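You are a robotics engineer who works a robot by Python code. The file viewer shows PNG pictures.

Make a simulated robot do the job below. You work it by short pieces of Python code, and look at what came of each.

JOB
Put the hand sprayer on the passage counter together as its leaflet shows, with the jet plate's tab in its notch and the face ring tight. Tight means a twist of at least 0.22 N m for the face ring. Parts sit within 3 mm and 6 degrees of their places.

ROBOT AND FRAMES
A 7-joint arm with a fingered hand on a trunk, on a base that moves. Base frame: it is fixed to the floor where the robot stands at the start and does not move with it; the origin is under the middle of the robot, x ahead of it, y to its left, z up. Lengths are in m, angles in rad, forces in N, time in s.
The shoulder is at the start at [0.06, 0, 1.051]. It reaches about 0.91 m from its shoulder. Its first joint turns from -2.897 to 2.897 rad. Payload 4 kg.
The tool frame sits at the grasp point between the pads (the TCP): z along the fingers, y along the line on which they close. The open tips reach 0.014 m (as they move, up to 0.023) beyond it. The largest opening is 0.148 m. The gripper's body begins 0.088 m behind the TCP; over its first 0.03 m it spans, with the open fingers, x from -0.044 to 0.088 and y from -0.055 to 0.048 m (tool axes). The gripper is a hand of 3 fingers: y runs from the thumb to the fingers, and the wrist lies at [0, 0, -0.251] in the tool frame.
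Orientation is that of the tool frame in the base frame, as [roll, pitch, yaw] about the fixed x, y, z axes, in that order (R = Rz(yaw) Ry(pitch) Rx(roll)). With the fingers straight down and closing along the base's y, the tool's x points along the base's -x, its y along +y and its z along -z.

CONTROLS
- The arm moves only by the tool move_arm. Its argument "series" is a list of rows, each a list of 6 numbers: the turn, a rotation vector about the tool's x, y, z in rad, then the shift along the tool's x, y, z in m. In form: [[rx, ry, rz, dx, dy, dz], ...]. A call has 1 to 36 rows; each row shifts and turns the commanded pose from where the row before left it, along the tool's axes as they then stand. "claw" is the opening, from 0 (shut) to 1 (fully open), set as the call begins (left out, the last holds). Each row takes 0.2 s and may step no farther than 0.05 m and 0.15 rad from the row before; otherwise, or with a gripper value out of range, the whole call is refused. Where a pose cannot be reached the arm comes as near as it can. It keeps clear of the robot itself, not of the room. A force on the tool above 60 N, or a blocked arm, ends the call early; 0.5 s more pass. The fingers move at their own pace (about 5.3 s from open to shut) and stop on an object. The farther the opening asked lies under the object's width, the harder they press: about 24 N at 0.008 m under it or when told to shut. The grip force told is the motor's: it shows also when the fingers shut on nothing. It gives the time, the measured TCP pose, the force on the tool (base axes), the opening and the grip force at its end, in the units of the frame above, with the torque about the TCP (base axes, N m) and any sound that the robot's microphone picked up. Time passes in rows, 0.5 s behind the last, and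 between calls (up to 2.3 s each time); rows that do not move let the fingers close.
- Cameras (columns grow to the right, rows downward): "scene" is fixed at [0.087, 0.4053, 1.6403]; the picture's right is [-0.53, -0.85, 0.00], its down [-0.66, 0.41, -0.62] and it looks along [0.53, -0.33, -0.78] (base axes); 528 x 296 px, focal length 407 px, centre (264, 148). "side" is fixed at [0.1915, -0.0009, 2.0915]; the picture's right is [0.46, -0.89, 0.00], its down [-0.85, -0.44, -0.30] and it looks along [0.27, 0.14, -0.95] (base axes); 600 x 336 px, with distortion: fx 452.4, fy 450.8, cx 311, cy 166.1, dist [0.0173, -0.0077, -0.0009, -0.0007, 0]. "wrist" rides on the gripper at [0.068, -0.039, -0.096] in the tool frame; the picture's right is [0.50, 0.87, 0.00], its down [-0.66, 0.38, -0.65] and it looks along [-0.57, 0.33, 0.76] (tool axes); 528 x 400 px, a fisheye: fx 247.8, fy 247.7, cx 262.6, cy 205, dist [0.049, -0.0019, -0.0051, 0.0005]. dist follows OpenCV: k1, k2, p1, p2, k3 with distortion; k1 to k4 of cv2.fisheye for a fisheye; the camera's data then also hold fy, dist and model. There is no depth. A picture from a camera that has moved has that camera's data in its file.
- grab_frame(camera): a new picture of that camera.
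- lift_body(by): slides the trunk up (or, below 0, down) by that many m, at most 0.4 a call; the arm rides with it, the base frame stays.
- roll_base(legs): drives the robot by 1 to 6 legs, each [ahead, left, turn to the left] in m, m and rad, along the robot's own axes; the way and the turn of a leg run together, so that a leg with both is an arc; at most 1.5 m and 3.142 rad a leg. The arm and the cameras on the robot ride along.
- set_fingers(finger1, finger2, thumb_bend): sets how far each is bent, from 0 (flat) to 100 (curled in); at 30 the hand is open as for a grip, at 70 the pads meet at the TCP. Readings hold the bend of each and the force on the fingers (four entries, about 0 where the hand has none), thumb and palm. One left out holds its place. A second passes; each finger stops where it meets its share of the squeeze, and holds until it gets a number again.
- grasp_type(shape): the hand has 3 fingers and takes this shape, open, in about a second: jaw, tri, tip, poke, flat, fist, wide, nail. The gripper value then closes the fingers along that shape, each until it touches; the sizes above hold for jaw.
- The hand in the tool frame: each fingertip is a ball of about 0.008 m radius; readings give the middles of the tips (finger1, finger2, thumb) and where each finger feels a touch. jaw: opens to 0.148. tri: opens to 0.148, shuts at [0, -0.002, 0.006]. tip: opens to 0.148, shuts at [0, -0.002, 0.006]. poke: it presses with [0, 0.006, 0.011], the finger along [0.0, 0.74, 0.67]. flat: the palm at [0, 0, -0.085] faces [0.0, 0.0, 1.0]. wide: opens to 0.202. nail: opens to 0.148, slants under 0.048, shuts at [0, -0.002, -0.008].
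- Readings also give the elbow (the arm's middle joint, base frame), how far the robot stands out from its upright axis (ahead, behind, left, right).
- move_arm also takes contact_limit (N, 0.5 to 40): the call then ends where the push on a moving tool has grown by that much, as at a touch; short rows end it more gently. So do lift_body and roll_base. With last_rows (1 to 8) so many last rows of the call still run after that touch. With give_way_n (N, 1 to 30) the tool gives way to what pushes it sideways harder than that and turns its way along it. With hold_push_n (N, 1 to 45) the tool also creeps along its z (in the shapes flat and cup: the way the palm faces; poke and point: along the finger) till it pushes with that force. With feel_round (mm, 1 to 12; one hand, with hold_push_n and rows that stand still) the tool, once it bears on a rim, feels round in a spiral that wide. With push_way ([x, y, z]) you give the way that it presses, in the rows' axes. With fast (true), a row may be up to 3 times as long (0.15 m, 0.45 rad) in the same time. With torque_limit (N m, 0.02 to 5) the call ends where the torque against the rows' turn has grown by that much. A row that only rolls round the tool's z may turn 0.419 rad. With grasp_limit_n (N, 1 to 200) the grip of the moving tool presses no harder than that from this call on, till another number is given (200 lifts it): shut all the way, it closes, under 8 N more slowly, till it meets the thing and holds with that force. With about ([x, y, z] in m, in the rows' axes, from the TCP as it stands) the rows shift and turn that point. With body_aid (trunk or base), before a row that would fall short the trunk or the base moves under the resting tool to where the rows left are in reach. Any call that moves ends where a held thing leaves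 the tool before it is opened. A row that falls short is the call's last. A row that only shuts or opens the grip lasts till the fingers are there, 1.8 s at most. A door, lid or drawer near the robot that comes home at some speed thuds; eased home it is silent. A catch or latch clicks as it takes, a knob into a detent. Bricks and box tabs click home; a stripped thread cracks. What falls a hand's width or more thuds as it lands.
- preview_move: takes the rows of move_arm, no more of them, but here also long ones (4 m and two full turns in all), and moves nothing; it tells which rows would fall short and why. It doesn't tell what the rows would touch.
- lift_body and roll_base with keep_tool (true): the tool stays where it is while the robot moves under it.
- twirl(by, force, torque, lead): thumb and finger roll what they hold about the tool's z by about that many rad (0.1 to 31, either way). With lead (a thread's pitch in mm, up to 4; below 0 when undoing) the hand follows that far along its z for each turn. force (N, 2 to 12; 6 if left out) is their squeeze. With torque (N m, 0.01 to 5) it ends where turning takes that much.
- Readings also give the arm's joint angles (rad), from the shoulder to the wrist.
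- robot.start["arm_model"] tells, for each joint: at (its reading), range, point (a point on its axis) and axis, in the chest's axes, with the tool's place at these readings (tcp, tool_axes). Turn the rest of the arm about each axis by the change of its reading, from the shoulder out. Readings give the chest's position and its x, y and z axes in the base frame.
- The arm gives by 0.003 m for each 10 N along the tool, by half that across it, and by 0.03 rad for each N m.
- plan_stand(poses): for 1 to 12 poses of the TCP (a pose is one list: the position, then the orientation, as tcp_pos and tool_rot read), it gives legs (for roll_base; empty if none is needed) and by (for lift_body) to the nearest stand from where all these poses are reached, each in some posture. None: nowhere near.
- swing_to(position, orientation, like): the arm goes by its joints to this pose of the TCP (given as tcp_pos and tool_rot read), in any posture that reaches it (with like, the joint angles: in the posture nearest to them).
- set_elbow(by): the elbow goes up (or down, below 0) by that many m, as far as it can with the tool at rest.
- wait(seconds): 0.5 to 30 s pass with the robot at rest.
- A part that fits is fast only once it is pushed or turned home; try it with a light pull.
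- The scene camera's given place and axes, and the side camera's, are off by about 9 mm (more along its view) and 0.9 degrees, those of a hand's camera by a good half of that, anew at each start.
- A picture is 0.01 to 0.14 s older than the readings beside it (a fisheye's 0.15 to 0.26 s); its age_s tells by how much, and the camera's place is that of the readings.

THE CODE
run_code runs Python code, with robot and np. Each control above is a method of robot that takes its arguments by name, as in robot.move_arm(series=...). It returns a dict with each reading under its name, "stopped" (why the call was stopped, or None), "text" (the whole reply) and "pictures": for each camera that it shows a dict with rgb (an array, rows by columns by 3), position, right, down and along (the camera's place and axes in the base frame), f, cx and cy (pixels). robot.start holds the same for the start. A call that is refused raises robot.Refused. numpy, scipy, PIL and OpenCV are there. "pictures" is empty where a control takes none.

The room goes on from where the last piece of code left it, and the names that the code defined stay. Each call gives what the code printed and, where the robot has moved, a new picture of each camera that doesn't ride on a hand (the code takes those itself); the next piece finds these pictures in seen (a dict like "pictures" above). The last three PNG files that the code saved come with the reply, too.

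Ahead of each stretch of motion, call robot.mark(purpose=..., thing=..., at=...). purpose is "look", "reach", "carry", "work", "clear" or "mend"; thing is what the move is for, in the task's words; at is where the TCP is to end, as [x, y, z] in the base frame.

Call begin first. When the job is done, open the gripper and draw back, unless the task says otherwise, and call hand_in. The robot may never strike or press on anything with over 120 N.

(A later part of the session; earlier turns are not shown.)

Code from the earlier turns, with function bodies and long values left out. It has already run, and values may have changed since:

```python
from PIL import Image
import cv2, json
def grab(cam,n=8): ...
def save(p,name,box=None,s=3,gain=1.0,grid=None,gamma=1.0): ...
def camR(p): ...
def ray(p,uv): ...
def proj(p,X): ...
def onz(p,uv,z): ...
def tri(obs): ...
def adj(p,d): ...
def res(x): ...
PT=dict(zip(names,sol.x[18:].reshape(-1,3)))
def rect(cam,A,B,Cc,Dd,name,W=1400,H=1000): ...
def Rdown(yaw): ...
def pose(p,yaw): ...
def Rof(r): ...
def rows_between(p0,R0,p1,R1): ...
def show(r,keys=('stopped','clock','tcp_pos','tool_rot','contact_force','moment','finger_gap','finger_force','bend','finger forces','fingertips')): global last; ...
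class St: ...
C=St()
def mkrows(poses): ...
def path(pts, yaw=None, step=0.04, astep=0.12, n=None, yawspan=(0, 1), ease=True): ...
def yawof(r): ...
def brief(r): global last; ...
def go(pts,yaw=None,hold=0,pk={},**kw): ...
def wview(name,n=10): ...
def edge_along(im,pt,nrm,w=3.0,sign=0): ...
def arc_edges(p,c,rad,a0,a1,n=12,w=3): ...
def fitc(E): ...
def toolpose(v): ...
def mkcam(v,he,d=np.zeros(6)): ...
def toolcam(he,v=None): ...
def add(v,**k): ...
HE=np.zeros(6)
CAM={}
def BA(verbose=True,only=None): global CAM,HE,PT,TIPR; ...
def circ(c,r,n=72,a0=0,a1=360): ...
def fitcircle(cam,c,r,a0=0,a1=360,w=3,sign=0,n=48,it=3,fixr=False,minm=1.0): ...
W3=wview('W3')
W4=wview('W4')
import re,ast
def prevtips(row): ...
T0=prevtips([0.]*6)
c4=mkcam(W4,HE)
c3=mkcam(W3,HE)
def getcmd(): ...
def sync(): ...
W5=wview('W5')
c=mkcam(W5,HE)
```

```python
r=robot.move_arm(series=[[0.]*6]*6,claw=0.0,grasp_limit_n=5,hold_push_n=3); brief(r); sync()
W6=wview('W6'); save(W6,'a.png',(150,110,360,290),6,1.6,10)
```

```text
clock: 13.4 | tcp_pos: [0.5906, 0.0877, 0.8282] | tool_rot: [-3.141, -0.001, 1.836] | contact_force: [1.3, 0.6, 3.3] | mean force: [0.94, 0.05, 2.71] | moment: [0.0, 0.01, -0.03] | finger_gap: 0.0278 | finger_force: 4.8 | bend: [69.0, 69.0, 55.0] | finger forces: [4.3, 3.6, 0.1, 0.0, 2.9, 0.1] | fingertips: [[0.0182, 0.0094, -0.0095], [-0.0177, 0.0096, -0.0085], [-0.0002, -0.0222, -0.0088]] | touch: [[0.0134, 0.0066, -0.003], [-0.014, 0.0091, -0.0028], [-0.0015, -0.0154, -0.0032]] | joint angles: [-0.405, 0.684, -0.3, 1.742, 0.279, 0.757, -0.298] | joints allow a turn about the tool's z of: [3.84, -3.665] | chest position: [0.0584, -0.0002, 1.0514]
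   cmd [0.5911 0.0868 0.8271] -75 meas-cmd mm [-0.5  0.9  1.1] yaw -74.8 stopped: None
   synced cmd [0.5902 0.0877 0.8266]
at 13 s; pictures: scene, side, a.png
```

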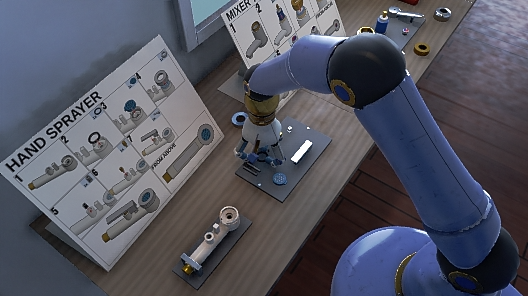

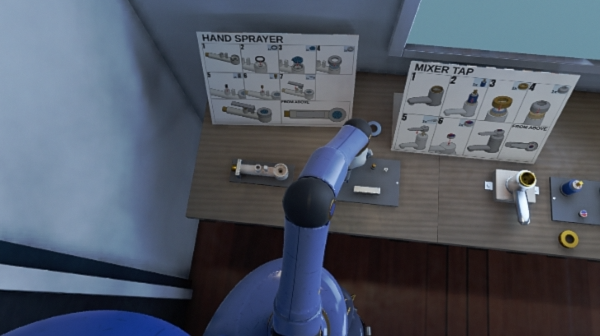

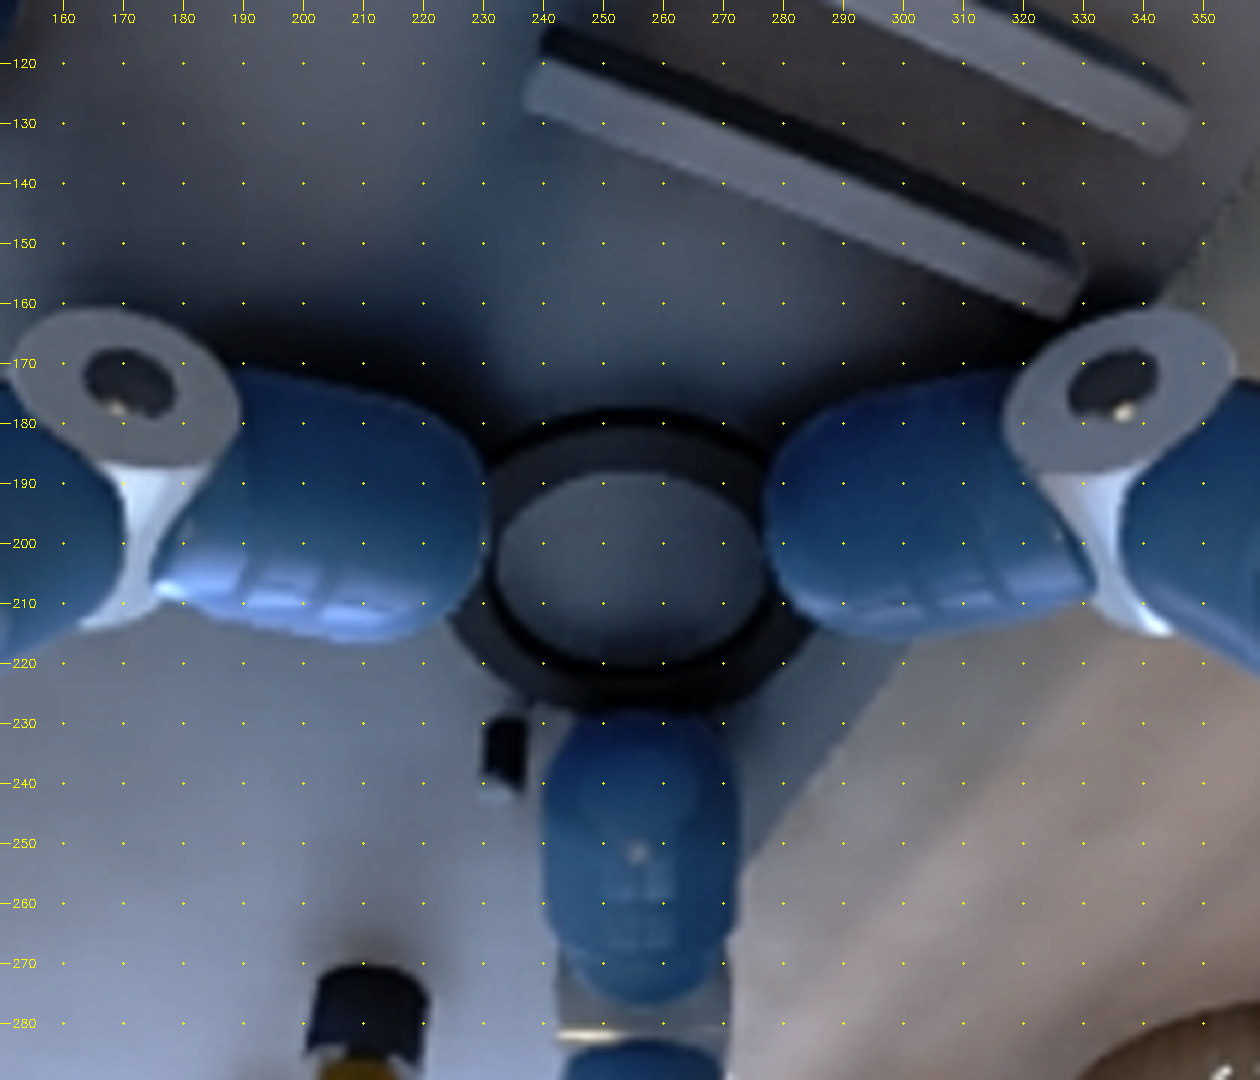

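```python
robot.mark(purpose='carry',thing='sealing ring of the hand sprayer',at=[0.4716,0.2457,0.877])
r=go([C.p+[0,0,0.024]],pk=dict(n=3,ease=False))
if min(r['finger forces'][0],r['finger forces'][1],r['finger forces'][4])>1 and r['finger_gap']>0.022:
    r=go([[0.585,0.095,0.915],[0.475,0.241,0.925],[0.4716,0.2457,0.905]],yaw=-98,pk=dict(step=0.03))
W7=wview('W7'); save(W7,'a.png',(150,90,360,290),6,1.3,10); save(W7,'b.png',None,2.5,1.1,20)
```

```text
clock: 14.5 | tcp_pos: [0.5886, 0.0871, 0.8508] | tool_rot: [-3.141, -0.001, 1.836] | contact_force: [-0.2, 0.3, 0.1] | moment: [0.04, -0.01, -0.03] | finger_gap: 0.0277 | finger_force: 5.4 | bend: [69.0, 69.0, 55.0] | finger forces: [3.1, 2.7, 0.1, 0.1, 2.7, 0.1] | fingertips: [[0.0182, 0.0094, -0.0095], [-0.0177, 0.0096, -0.0085], [-0.0002, -0.0222, -0.0088]] | touch: [[0.0137, 0.0074, -0.0019], [-0.0137, 0.0086, -0.0017], [0.0, -0.0169, -0.0017]] | joint angles: [-0.414, 0.641, -0.311, 1.738, 0.26, 0.805, -0.284] | joints allow a turn about the tool's z of: [3.84, -3.665] | chest position: [0.0585, -0.0002, 1.0514]
   cmd [0.5902 0.0877 0.8506] -75 meas-cmd mm [-1.6 -0.6  0.2] yaw -74.8 stopped: None
clock: 17.4 | tcp_pos: [0.4715, 0.2444, 0.9048] | tool_rot: [3.138, -0.004, 1.434] | contact_force: [-0.3, -0.5, -0.4] | moment: [0.0, 0.02, 0.01] | finger_gap: 0.027 | finger_force: 4.2 | bend: [69.0, 69.0, 55.0] | finger forces: [3.2, 2.7, 0.0, 0.0, 2.8, 0.1] | fingertips: [[0.0182, 0.0094, -0.0095], [-0.0182, 0.0097, -0.0079], [-0.0002, -0.0222, -0.0088]] | touch: [[0.0143, 0.0073, -0.0017], [-0.0137, 0.0076, -0.0011], [-0.0011, -0.0174, -0.0016]] | joint angles: [-0.902, 0.424, -0.363, 1.908, 0.199, 0.84, 0.574] | joints allow a turn about the tool's z of: [3.142, -4.712] | chest position: [0.0583, -0.0002, 1.0514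]
   cmd [0.4716 0.2457 0.905 ] -98 meas-cmd mm [-0.1 -1.3 -0.2] yaw -97.84 stopped: None
at 17 s; pictures: scene, side, a.png, b.png
```

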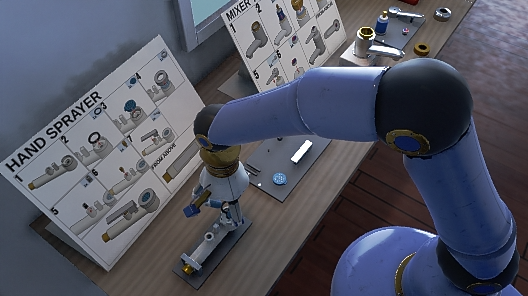

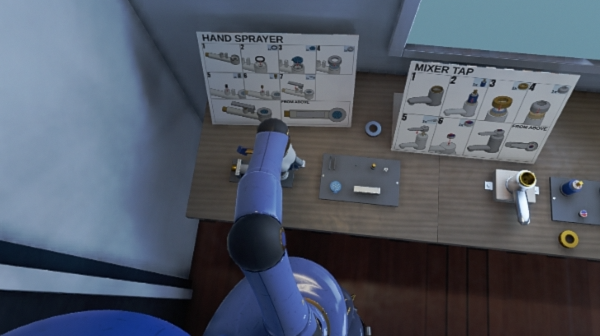

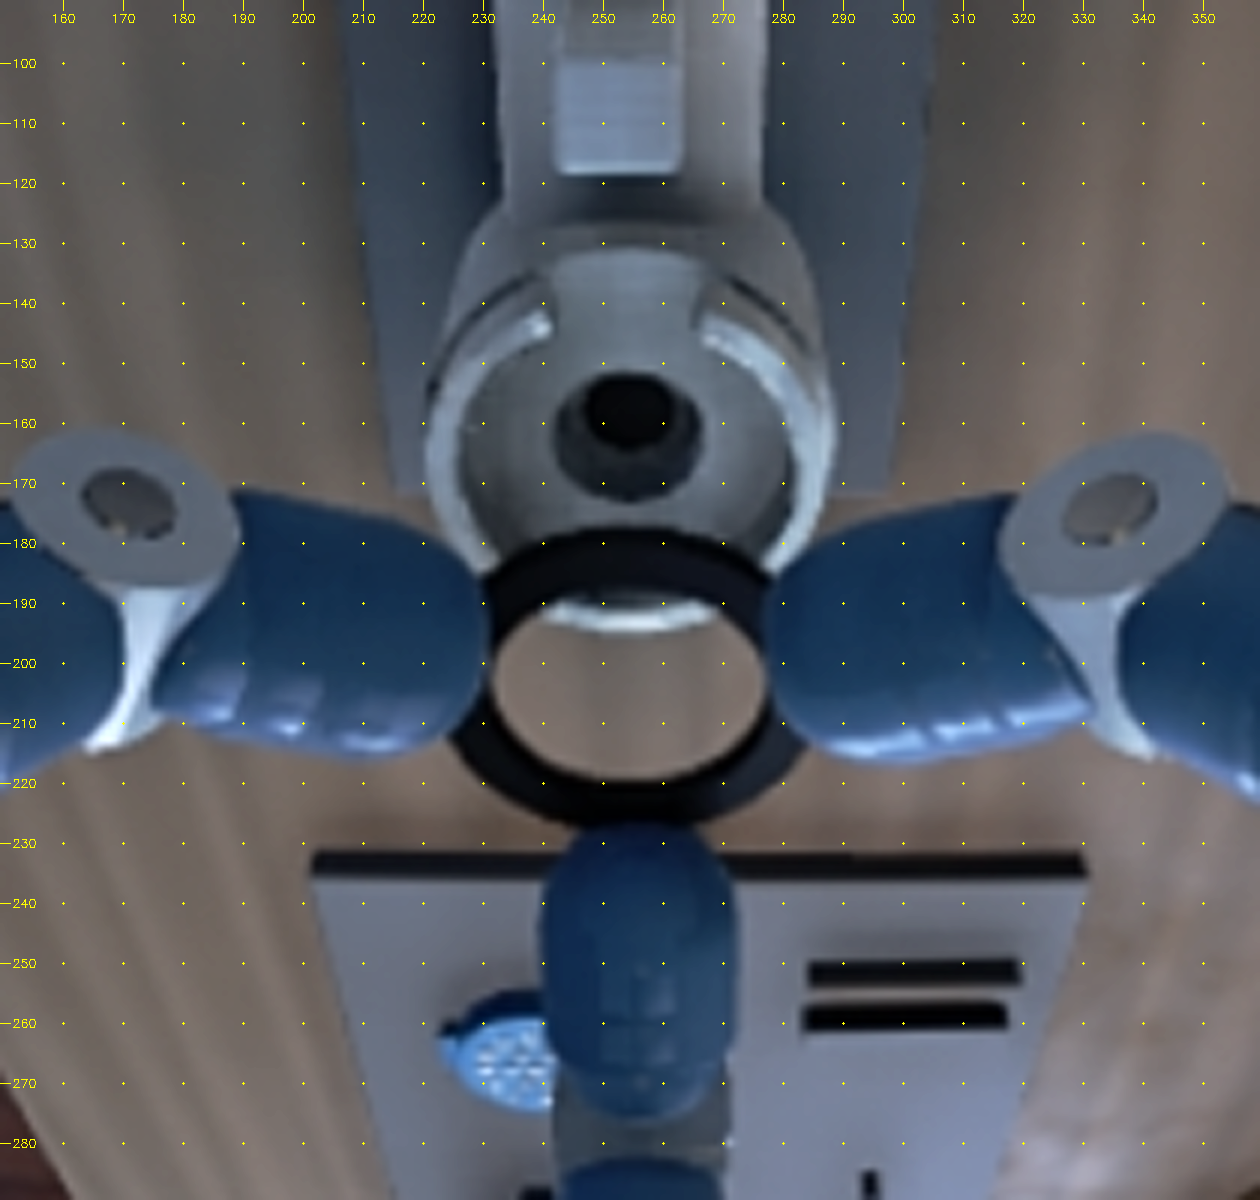

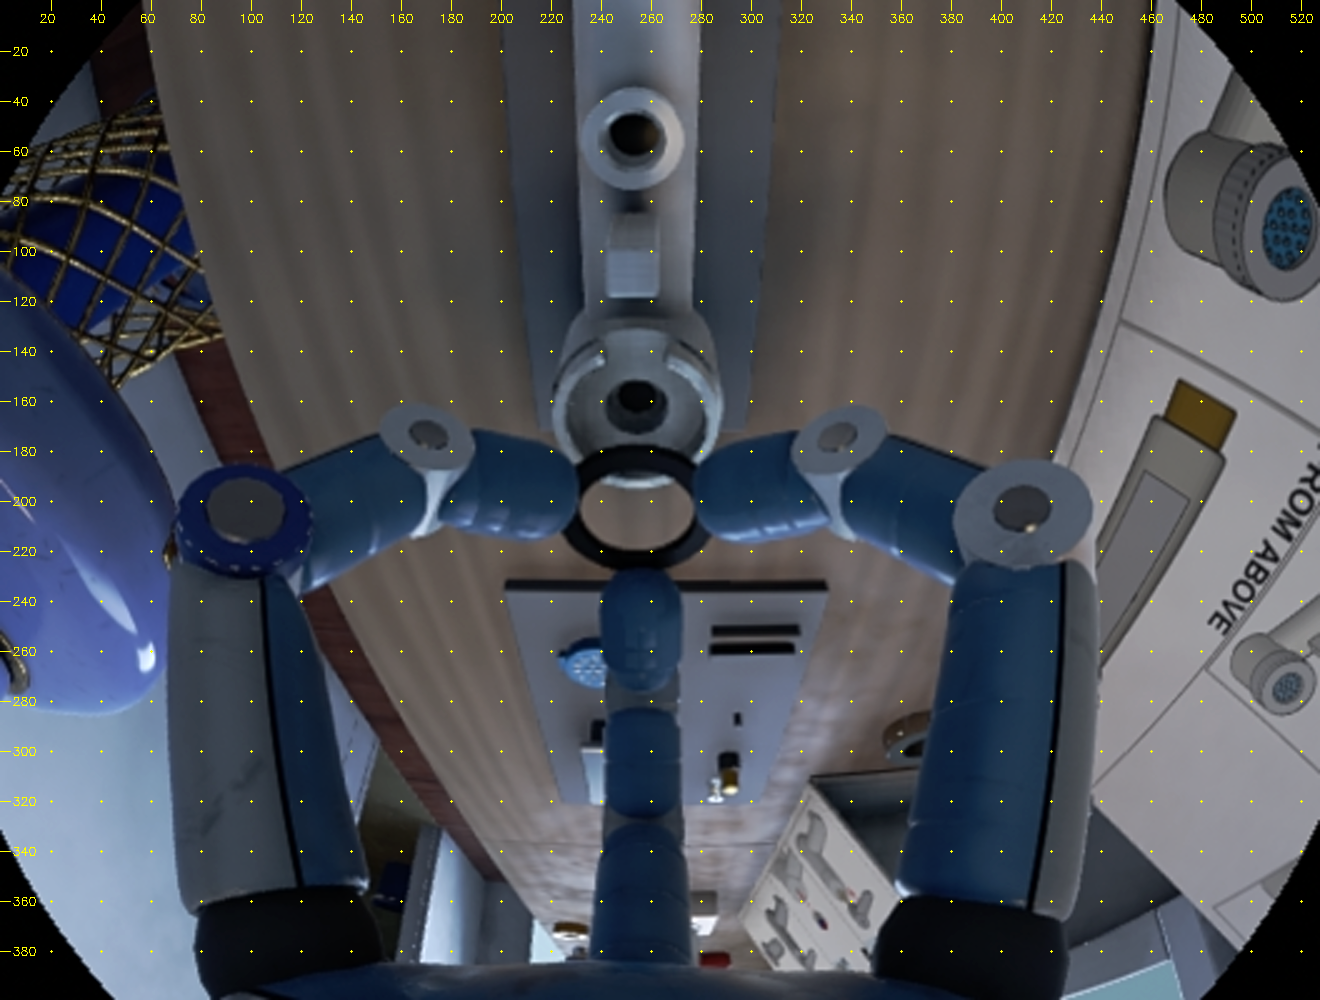

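```python
c=mkcam(W7,HE)
zz=0.875
h0=onz(c,(254.5,168.5),zz); print(h0)
ho=fitcircle(c,h0,0.0195,a0=150,a1=430,sign=-1); hi=fitcircle(c,h0,0.0168,a0=150,a1=430,sign=1); print(ho,hi,proj(c,ho[0]),proj(c,hi[0]))
v0=onz(c,(252.7,55),zz); vo=fitcircle(c,v0,0.0098,sign=-1); vi=fitcircle(c,v0,0.006,sign=1); print(vo,vi,proj(c,vo[0]),proj(c,vi[0]))
save(W7,'a.png',(210,25,300,140),11,1.4,10)
save(W7,'b.png',(190,220,380,335),7,1.4,10)
```

```text
[0.4703 0.2456 0.875 ]
(array([0.4701, 0.2452, 0.875 ]), 0.01973, 0.18) (array([0.4702, 0.2451, 0.875 ]), 0.01684, 0.235) [253.8591 168.8246] [253.9384 169.0749]
(array([0.4464, 0.3047, 0.875 ]), 0.00963, 0.113) (array([0.4472, 0.3046, 0.875 ]), 0.00566, 0.181) [252.4955  55.6194] [254.0068  56.2731]
at 17 s; pictures: a.png, b.png
```

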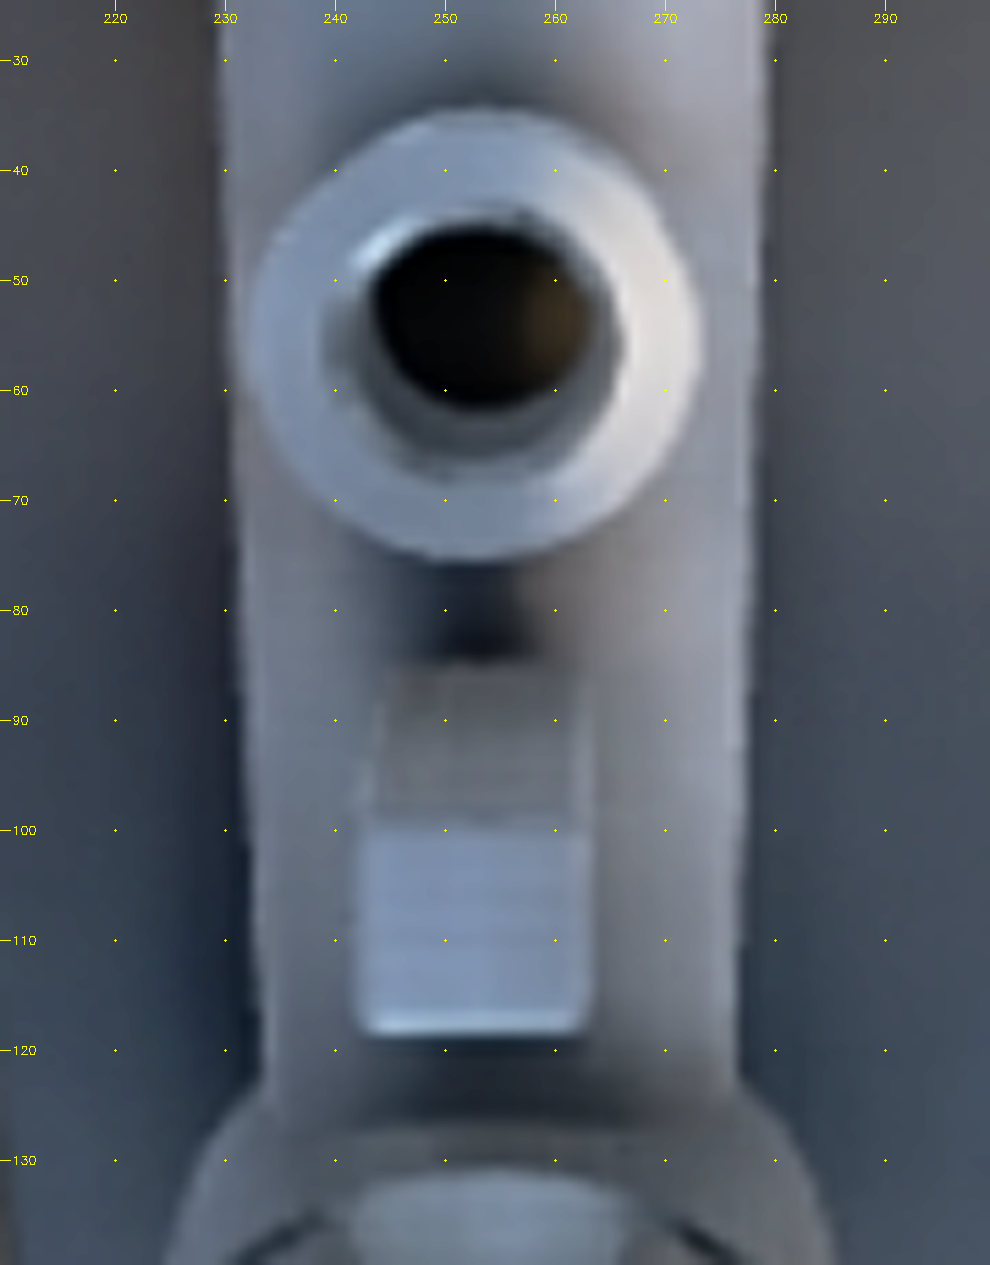

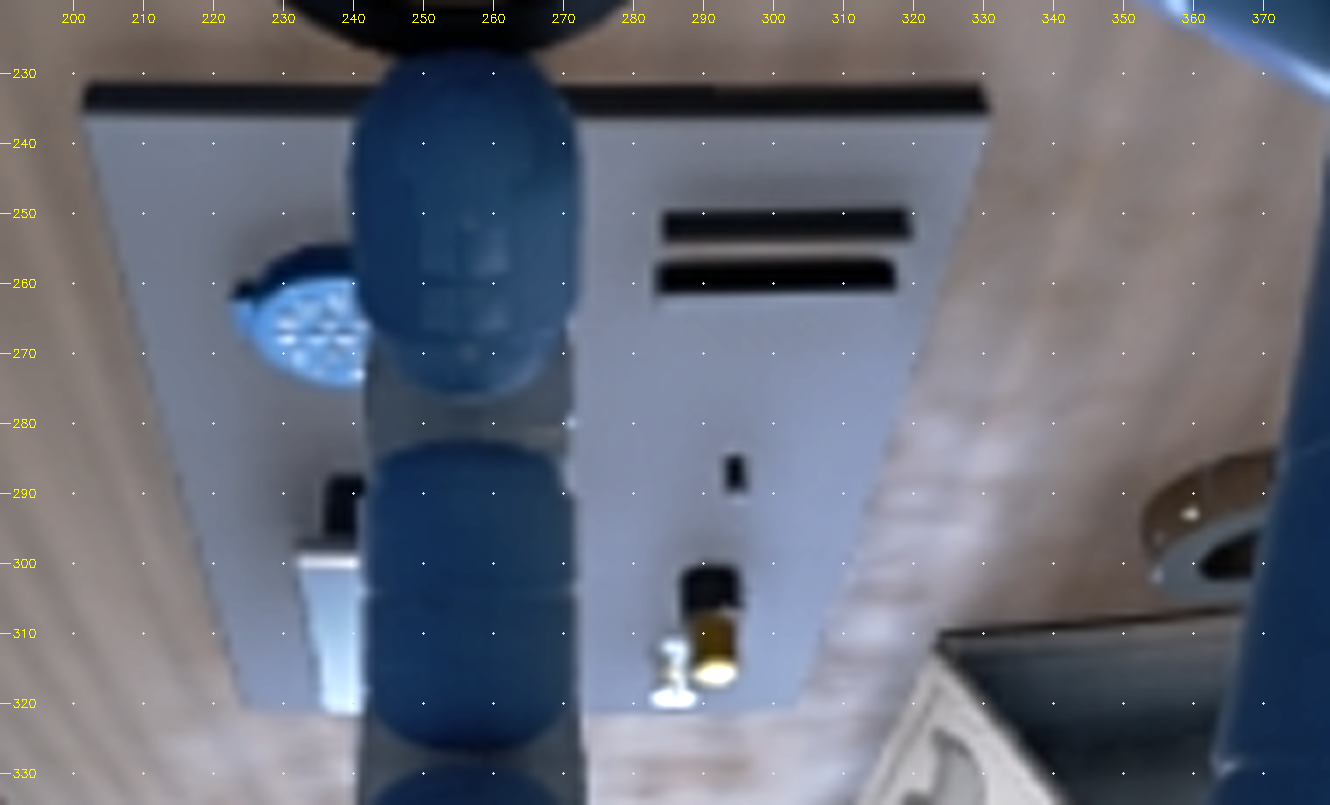

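```python
add('W7',head=(253.9,168.9),valve=(252.5,55.6),post=(252.6,109.1),tFL=(201.2,236),tBL=(331.1,236),tFR=(224.2,321.3),tBR=(303.3,321),plung=(291.9,315.6),lev2=(232,300),lev3=(235.5,321.6),mxBL=(323.3,310.5),bFR=(214.8,172),bBR=(297.7,172.2),jet=(239.5,267))
add('W7',spring=(285.7,319.3)); add('S',spring=(289.4,127.2)); add('D',spring=(385.7,168.8)); add('W2',spring=(143.8,213.8))
BA(only=['oring','jet','tBL','plung','ring','head','valve','post','spring','lev1','lev2','lev3','lev4','bFR','mxBL'])
c=CAM['W7']
for zz in (0.873,0.875,0.877):
    h0=onz(c,(254.5,168.5),zz)
    print(fitcircle(c,h0,0.0195,a0=150,a1=430,sign=-1),fitcircle(c,h0,0.0168,a0=150,a1=430,sign=1))
tp=c['tp'][0]; print('tcp',tp)
for dz in (0.0025,):
    print('gasket top inner near',onz(c,(254.5,189),tp[2]+dz)-tp,'outer far',onz(c,(254.5,227.5),tp[2]+dz)-tp,'bottom inner far',onz(c,(254.5,219.6),tp[2])-tp,'outer near',onz(c,(254.5,177),tp[2])-tp)
```

```text
HE [ 0.004   0.0019  0.0015 -0.0046 -0.0026  0.    ] sd [0.0004 0.0004 0.0006 0.0017 0.0017 0.0019] tipr 0.00837786673968312 cost 79.30799991862773
W0 [ 0.3  0.1 -0.  -0.2 -0.1 -0.2] tcp-cmd [-0.4 -0.5 -0.4]
W1 [-0.3 -0.1 -0.1 -0.   1.1 -0.1] tcp-cmd [-0.2 -0.1  0.3]
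W2 [-0.1 -0.2  0.9 -0.2  0.2 -0. ] tcp-cmd [-0.6  0.5  0.1]
W3 [ 0.3  0.3 -0.8 -0.1 -0.3 -0.6] tcp-cmd [-1.4  0.9 -1.3]
W4 [-0.4 -0.  -0.1 -0.  -0.   0.1] tcp-cmd [-0.3  0.7  9.2]
W7 [ 0.2 -0.   0.3 -0.6 -0.3  1.3] tcp-cmd [ 0.1 -1.  -0.4]
oring [0.589  0.0881 0.8292] [0.7 0.4 1.4] {'S': 0.3, 'D': 0.0, 'W0': 0.1, 'W1': 0.2, 'W2': 0.1}
jet [0.5107 0.0896 0.8347] [0.4 0.4 1.1] {'S': 0.1, 'D': 0.3, 'W0': 0.3, 'W1': 0.5, 'W2': 0.3, 'W3': 0.6, 'W7': 0.6}
ring [0.7268 0.0728 0.8315] [1.8 0.9 1.7] {'S': 0.6, 'D': 0.8, 'W0': 0.2, 'W1': 0.1, 'W2': 0.9}
plung [0.6148 0.0187 0.8498] [0.7 0.6 1. ] {'S': 0.2, 'D': 0.1, 'W0': 0.3, 'W1': 0.6, 'W2': 0.7, 'W3': 0.6, 'W7': 0.1}
tBL [0.5872 0.1682 0.8264] [0.5 0.4 0.9] {'S': 0.6, 'D': 0.5, 'W0': 0.3, 'W1': 0.8, 'W2': 0.0, 'W3': 0.6, 'W7': 0.0}
head [0.4703 0.2455 0.8756] [0.5 0.7 1.2] {'S': 0.5, 'D': 0.3, 'W0': 0.5, 'W7': 0.1}
bFR [0.4515 0.2005 0.826 ] [0.6 0.7 0.9] {'S': 0.3, 'D': 0.4, 'W0': 0.4, 'W1': 0.5, 'W7': 0.3}
mxBL [ 0.6906 -0.0047  0.8221] [0.8 0.6 1.1] {'S': 0.4, 'D': 0.6, 'W0': 0.9, 'W1': 0.3, 'W2': 0.3, 'W3': 0.3, 'W7': 0.4}
valve [0.4465 0.3052 0.878 ] [0.6 0.6 2.3] {'S': 0.1, 'D': 0.3, 'W7': 0.0}
post [0.4551 0.2837 0.8884] [0.6 0.8 2. ] {'S': 0.3, 'D': 0.1, 'W7': 0.1}
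lev1 [0.5335 0.043  0.8506] [0.5 0.6 1.1] {'S': 0.1, 'D': 0.3, 'W0': 0.5, 'W2': 0.4, 'W3': 0.3}
lev2 [0.5182 0.0365 0.8498] [0.5 0.6 1. ] {'S': 0.3, 'D': 0.6, 'W0': 0.5, 'W2': 0.5, 'W3': 0.3, 'W7': 0.6}
lev3 [ 0.5459 -0.0322  0.8499] [0.6 0.7 0.9] {'S': 0.2, 'D': 0.4, 'W0': 0.2, 'W2': 1.1, 'W3': 0.3, 'W7': 0.7}
lev4 [ 0.5609 -0.0255  0.8504] [0.5 0.7 1. ] {'S': 0.7, 'D': 0.5, 'W0': 0.3, 'W2': 0.2, 'W3': 0.2}
spring [ 0.6237 -0.0173  0.8406] [1.  1.  1.4] {'W7': 0.4, 'S': 0.0, 'D': 0.2, 'W2': 0.3}
(array([0.4708, 0.2439, 0.873 ]), 0.02015, 0.18) (array([0.4709, 0.2438, 0.873 ]), 0.0172, 0.209)
(array([0.4704, 0.2451, 0.875 ]), 0.01982, 0.184) (array([0.4705, 0.245 , 0.875 ]), 0.01693, 0.206)
(array([0.47  , 0.2463, 0.877 ]), 0.01951, 0.176) (array([0.4701, 0.2462, 0.877 ]), 0.01665, 0.189)
tcp [0.4717 0.2447 0.9046]
gasket top inner near [-0.0038  0.0095  0.0025] outer far [ 0.0055 -0.0147  0.0025] bottom inner far [ 0.0042 -0.0114  0.    ] outer near [-0.0057  0.0143  0.    ]
at 17 s; pictures: none, as the robot has not moved
```

```python
r=go([[0.4703,0.2466,0.895],[0.4703,0.2466,0.8805]],pk=dict(step=0.009))
W8=wview('W8'); save(W8,'a.png',(195,135,315,255),10,1.4,10); save(W8,'b.png',None,2.5,1.1,20)
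c=mkcam(W8,HE); print(c['tp'][0])
save(W8,'c.png',(205,40,305,160),10,1.4,10)
```

```text
clock: 18.5 | tcp_pos: [0.4697, 0.2462, 0.8811] | tool_rot: [3.139, -0.004, 1.434] | contact_force: [0.0, 0.6, -0.6] | moment: [0.04, 0.01, -0.04] | finger_gap: 0.027 | finger_force: 5.3 | bend: [69.0, 69.0, 55.0] | finger forces: [3.2, 2.8, 0.1, 0.1, 2.8, 0.0] | fingertips: [[0.0182, 0.0094, -0.0095], [-0.0182, 0.0097, -0.0079], [-0.0002, -0.0222, -0.0088]] | touch: [[0.0139, 0.0067, -0.002], [-0.0142, 0.0074, -0.0014], [-0.0014, -0.0168, -0.0017]] | joint angles: [-0.894, 0.464, -0.346, 1.932, 0.22, 0.775, 0.562] | joints allow a turn about the tool's z of: [3.142, -4.712] | chest position: [0.0584, -0.0002, 1.0514]
   cmd [0.4703 0.2466 0.8805] -98 meas-cmd mm [-0.6 -0.4  0.6] yaw -97.84 stopped: None
[0.4693 0.2461 0.881 ]
at 19 s; pictures: scene, side, a.png, b.png, c.png
```

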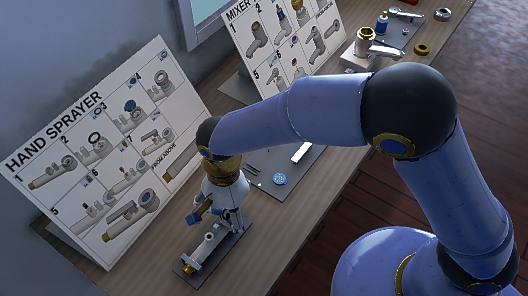

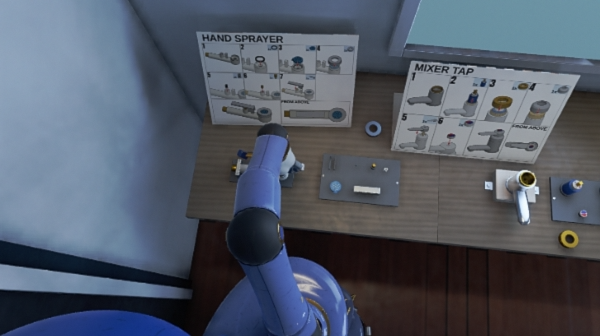

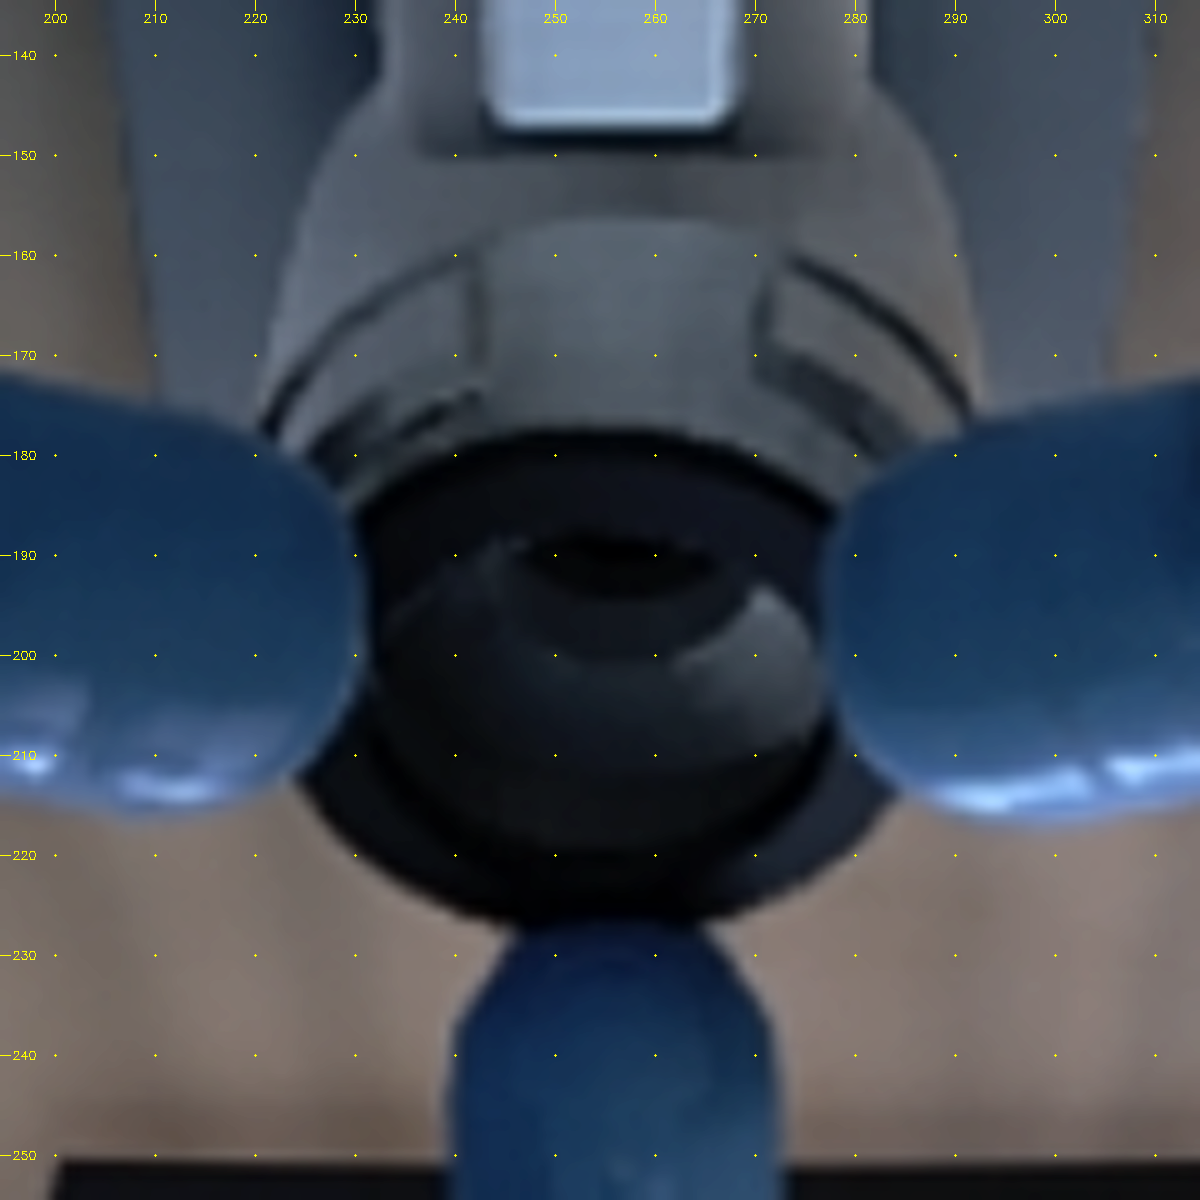

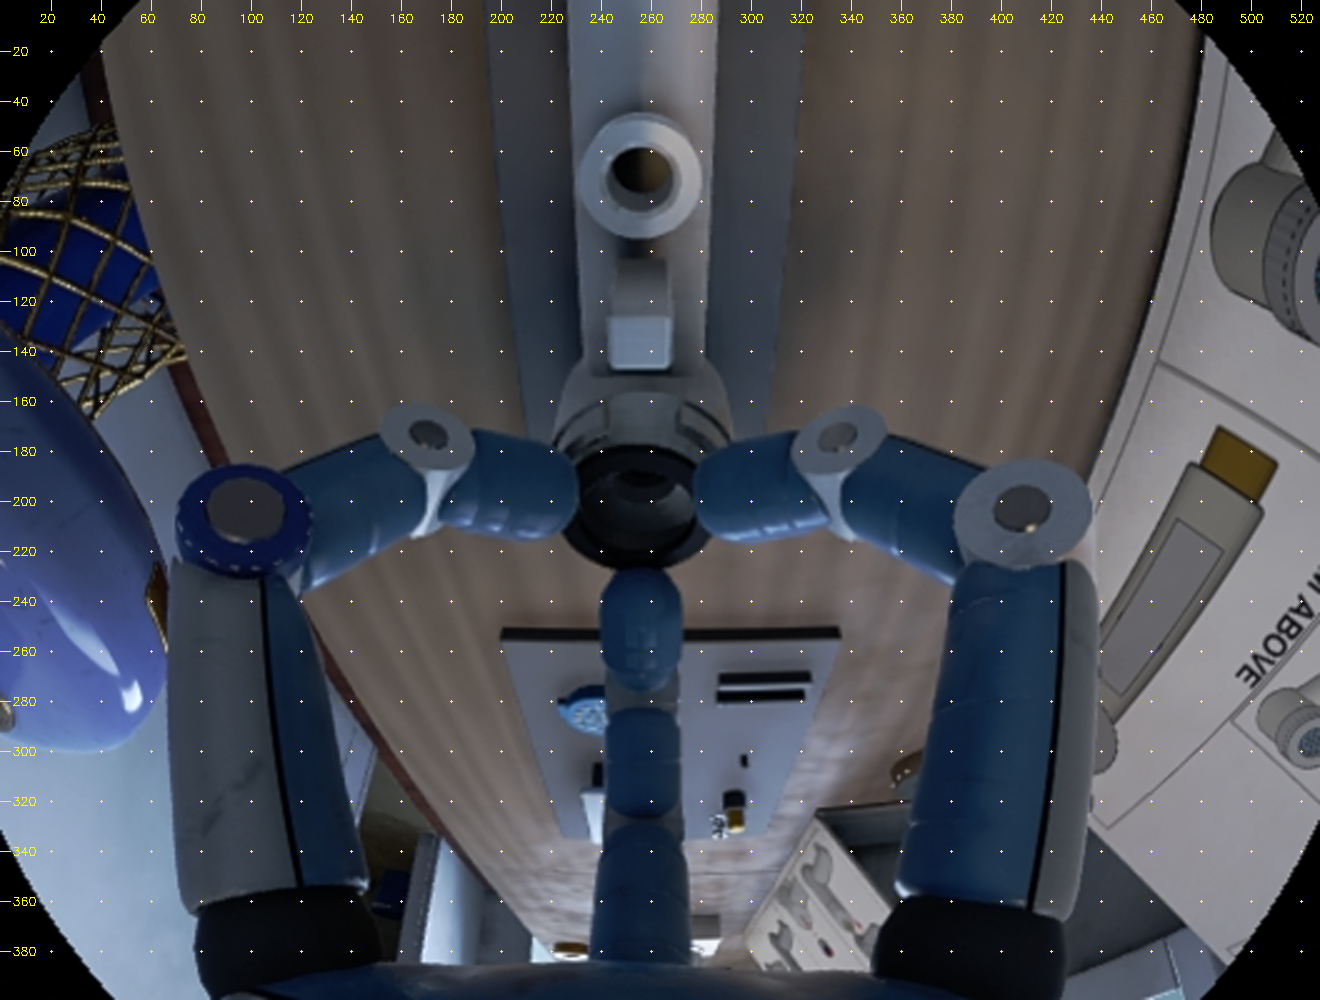

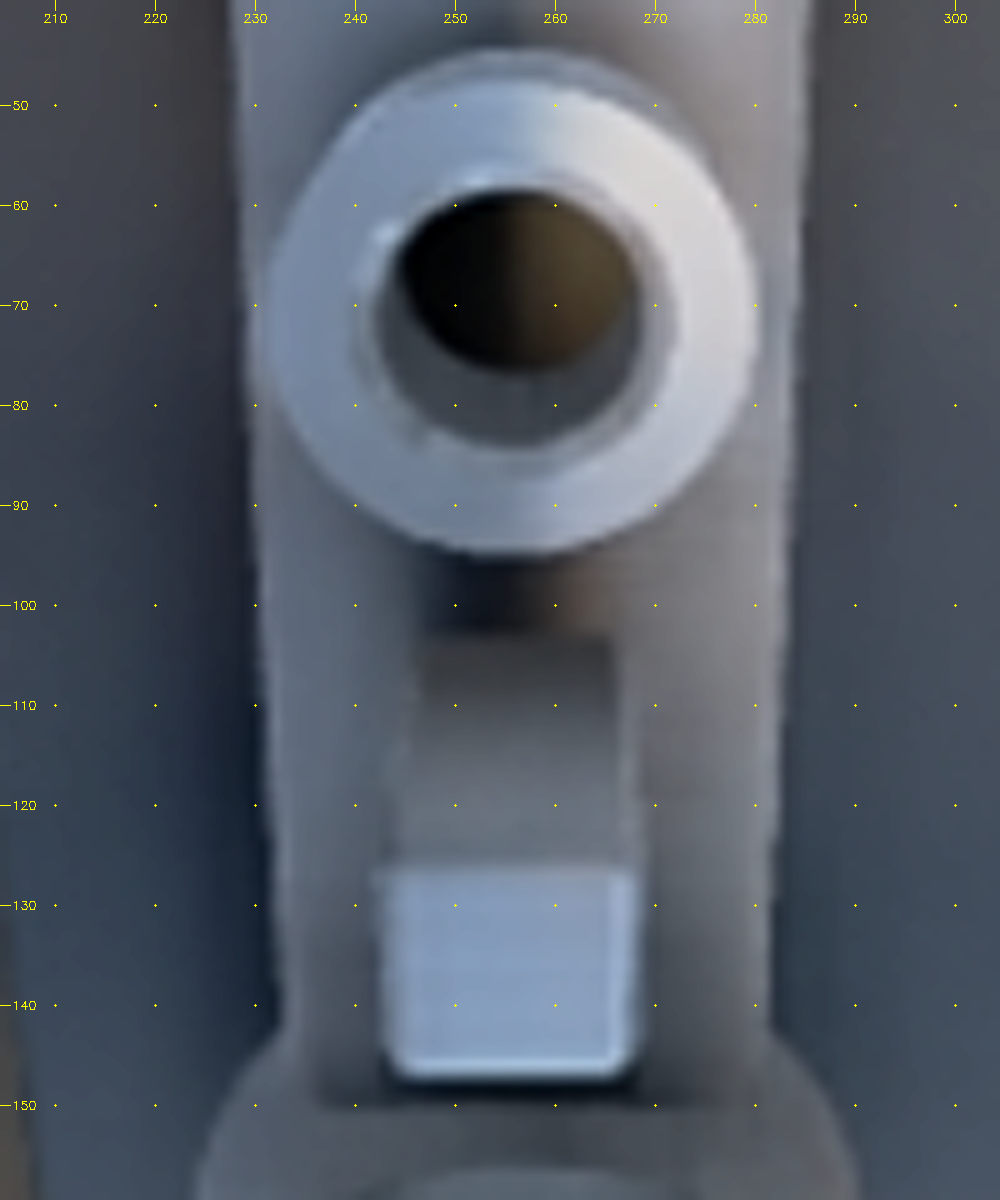

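```python
c=mkcam(W8,HE); v0=onz(c,(255.6,71.3),.878); vo=fitcircle(c,v0,0.0095,w=1.5,sign=-1); print(vo,proj(c,vo[0]))
add('W8',valve=tuple(proj(c,vo[0])),post=(255.5,136.9),tFL=(199.3,256),tBL=(336,255.5),plung=(293.8,330.3))
add('W8',pA=(243.4,147.3),pB=(267.6,147.3)); add('W7',pA=(242.3,118.7),pB=(262.9,118.7))
BA(only=['head','valve','post','pA','pB'])
c=CAM['W8']; print('tcp',c['tp'][0])
def overlay(cam,curves,name,box,s=10,gain=1.4,gamma=1.0):
    im=cam['rgb'][box[1]:box[3],box[0]:box[2]]
    im=cv2.resize(im,None,fx=s,fy=s,interpolation=cv2.INTER_CUBIC); im=np.clip(255*(im*gain/255.)**gamma,0,255).astype(np.uint8)
    cols=[(255,0,0),(0,255,0),(255,255,0),(0,255,255),(255,0,255)]
    for k,X in enumerate(curves):
        for u,v in proj(cam,np.atleast_2d(X)): cv2.circle(im,(int((u-box[0]+.5)*s),int((v-box[1]+.5)*s)),2,cols[k%5],-1)
    Image.fromarray(im).save(name)
H=PT['head']
overlay(c,[circ(H,.0197),circ(H,.0168),circ(c['tp'][0],.0157)],'a.png',(195,135,315,255),gamma=.7)
overlay(CAM['W7'],[circ(H,.0197),circ(H,.0168),circ(H-[0,0,.009],.0168)],'b.png',(195,105,315,225),gamma=.9)
```

```text
(array([0.4469, 0.3041, 0.878 ]), 0.00932, 0.075) [255.5398  71.7419]
HE [ 0.0041  0.0018  0.0014 -0.0048 -0.0031 -0.0003] sd [0.0004 0.0004 0.0006 0.0017 0.0017 0.0018] tipr 0.008373497558554056 cost 83.70988668045413
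W0 [ 0.3  0.1 -0.1 -0.3 -0.1 -0.2] tcp-cmd [-0.4 -0.5 -0.5]
W1 [-0.3 -0.1 -0.2 -0.1  1.2 -0.1] tcp-cmd [-0.2 -0.1  0.3]
W2 [-0.1 -0.2  1.  -0.3  0.2 -0. ] tcp-cmd [-0.6  0.4  0.2]
W3 [ 0.3  0.3 -0.7 -0.1 -0.2 -0.6] tcp-cmd [-1.4  0.9 -1.2]
W4 [-0.3 -0.1 -0.1 -0.  -0.   0.1] tcp-cmd [-0.2  0.7  9.2]
W7 [ 0.3 -0.4  0.3 -0.6 -0.1  0.9] tcp-cmd [ 0.2 -1.3 -0.4]
W8 [-0.1  0.7  0.1 -0.1 -0.3  0.3] tcp-cmd [-1.2  0.1  0.6]
head [0.4704 0.2453 0.8759] [0.5 0.7 1.1] {'S': 0.4, 'D': 0.3, 'W0': 0.4, 'W7': 0.1}
valve [0.4466 0.305  0.8786] [0.5 0.6 2.3] {'S': 0.2, 'D': 0.3, 'W7': 0.1, 'W8': 0.1}
post [0.4552 0.2835 0.8886] [0.5 0.8 1.7] {'S': 0.2, 'D': 0.1, 'W7': 0.1, 'W8': 0.0}
pA [0.4527 0.2766 0.8867] [0.5 1.3 2.7] {'W8': 0.1, 'W7': 0.1}
pB [0.4618 0.28   0.8864] [0.7 1.2 2.7] {'W8': 0.0, 'W7': 0.0}
tcp [0.4691 0.2467 0.8811]
at 19 s; pictures: a.png, b.png
```

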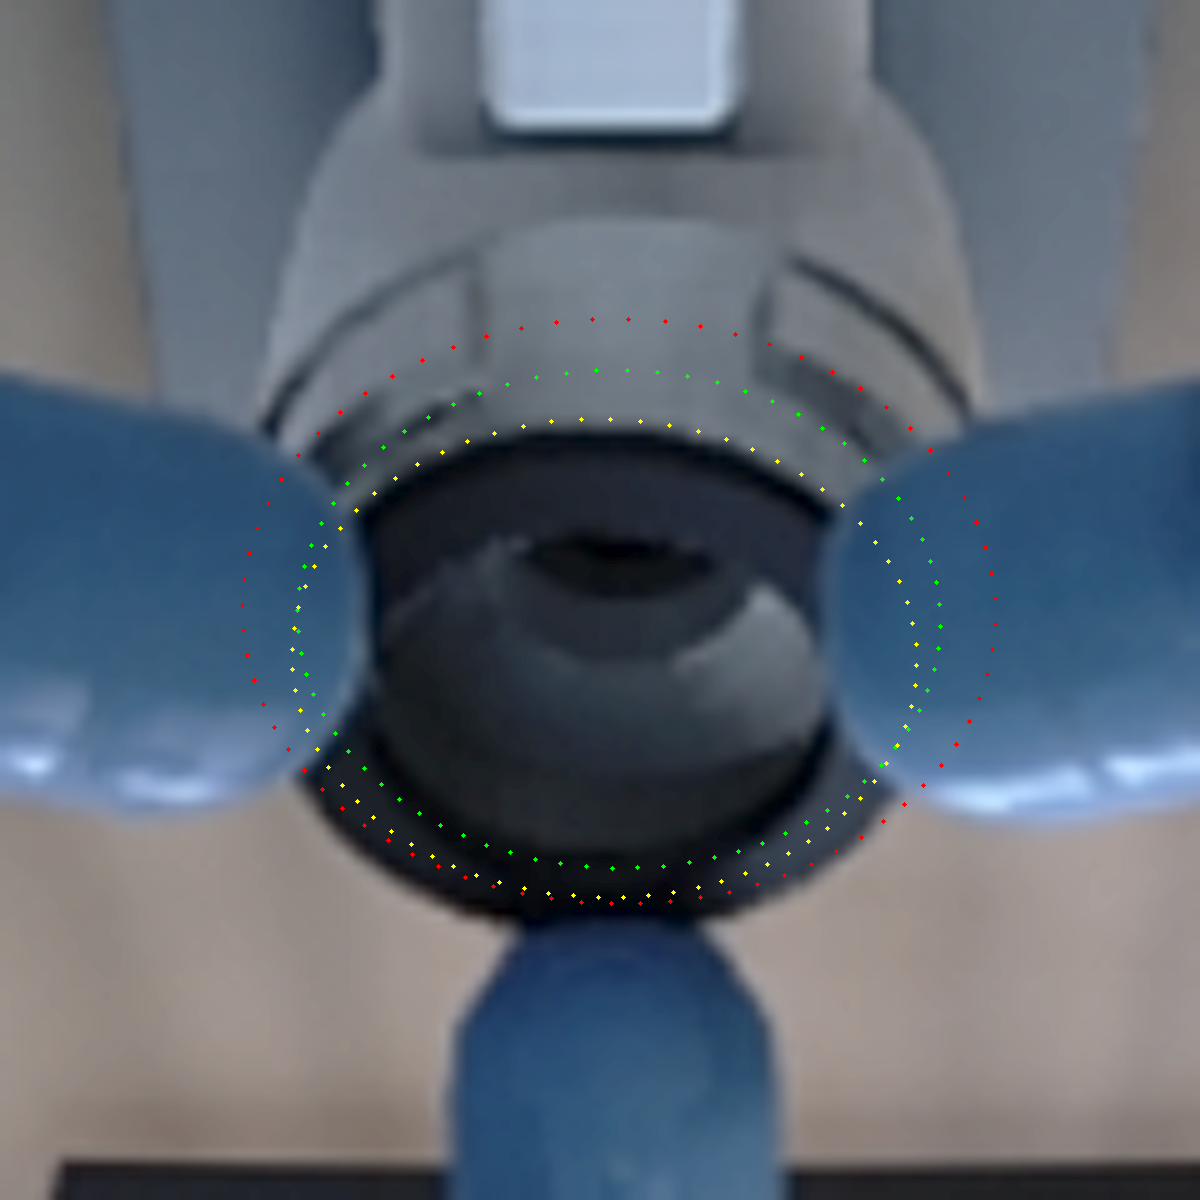

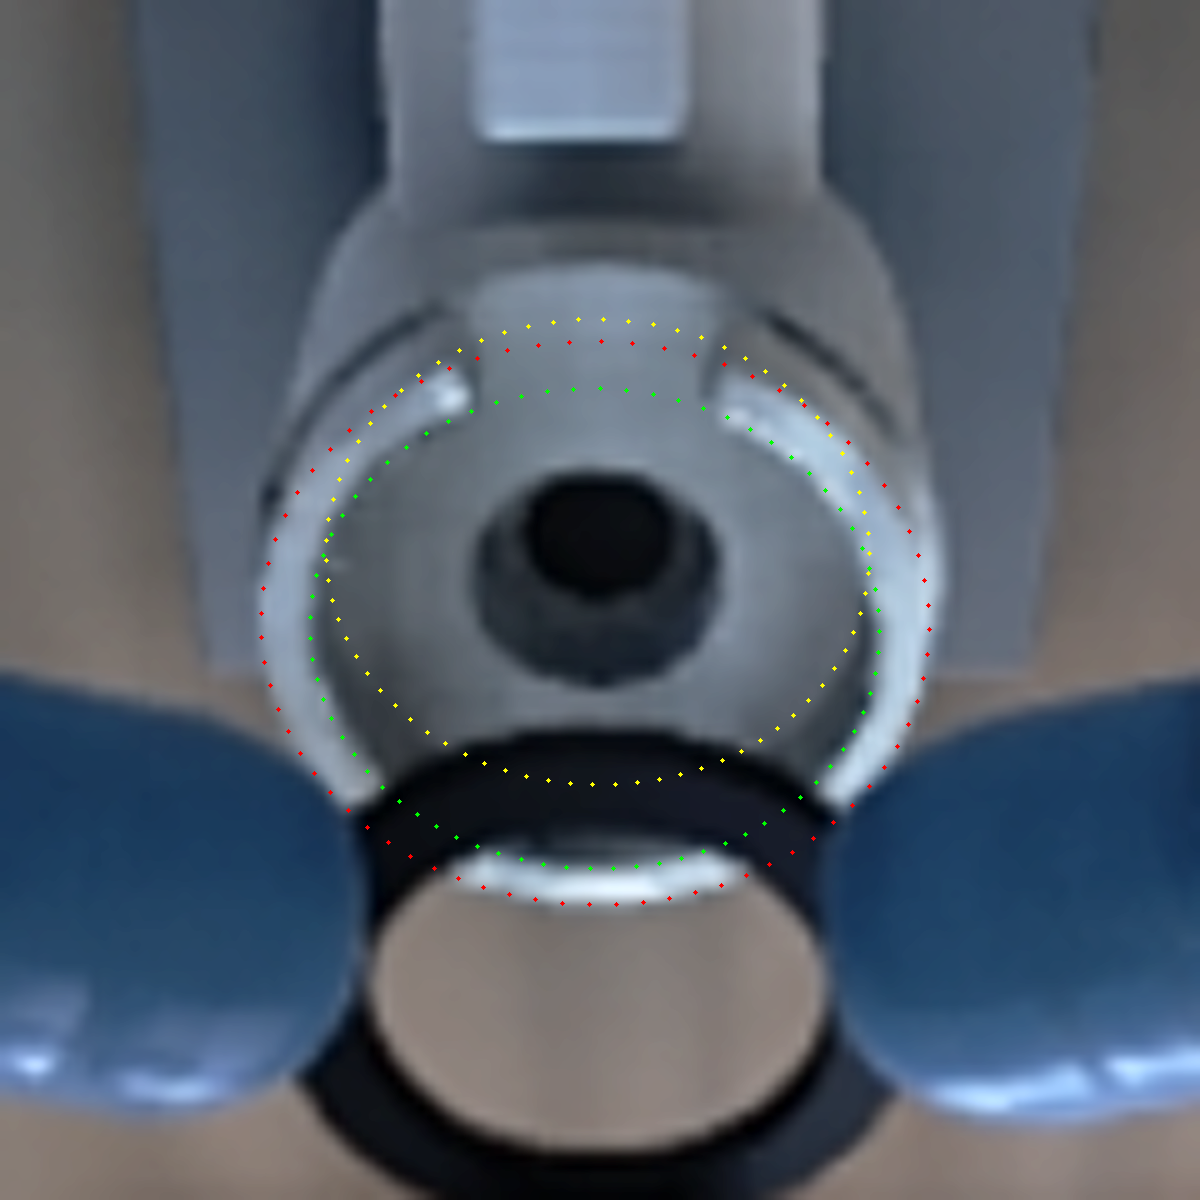

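```python
r=go([[0.4718,0.2457,0.8788],[0.4718,0.2457,0.873]],contact_limit=2,pk=dict(step=0.0012,ease=False)); sync()
W9=wview('W9'); c=mkcam(W9,HE); print(c['tp'][0])
overlay(c,[circ(H,.0197),circ(H,.0168),circ(c['tp'][0],.0157)],'a.png',(195,135,315,255),gamma=.7)
save(W9,'c.png',(205,40,305,160),10,1.4,10)
```

```text
clock: 20.4 | tcp_pos: [0.4706, 0.2463, 0.8766] | tool_rot: [3.139, -0.004, 1.434] | contact_force: [0.2, -0.6, 1.2] | moment: [-0.01, -0.03, 0.0] | finger_gap: 0.0276 | finger_force: 5.1 | bend: [69.0, 69.0, 55.0] | finger forces: [3.2, 4.1, 0.0, 0.0, 2.9, 0.0] | fingertips: [[0.0182, 0.0094, -0.0095], [-0.0185, 0.0093, -0.0095], [-0.0002, -0.0222, -0.0088]] | touch: [[0.0144, 0.0064, -0.0008], [-0.0142, 0.008, -0.0009], [-0.0011, -0.017, -0.0018]] | joint angles: [-0.885, 0.476, -0.342, 1.932, 0.223, 0.766, 0.555] | joints allow a turn about the tool's z of: [3.142, -4.712] | chest position: [0.0584, -0.0002, 1.0514] | stopped in row 7: the force on the tool changed by as much as was asked; the commanded pose now lies on the row's line, as far along as the tool got
   cmd [0.4718 0.2457 0.873 ] -98 meas-cmd mm [-1.2  0.6  3.6] yaw -97.84 stopped: stopped in row 7: the force on the tool changed by as much as was asked; the commanded pose now lies on the row's line, as far along as the tool got
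   synced cmd [0.4719 0.246  0.8761]
[0.4705 0.246  0.8761]
at 20 s; pictures: scene, side, a.png, c.png
```

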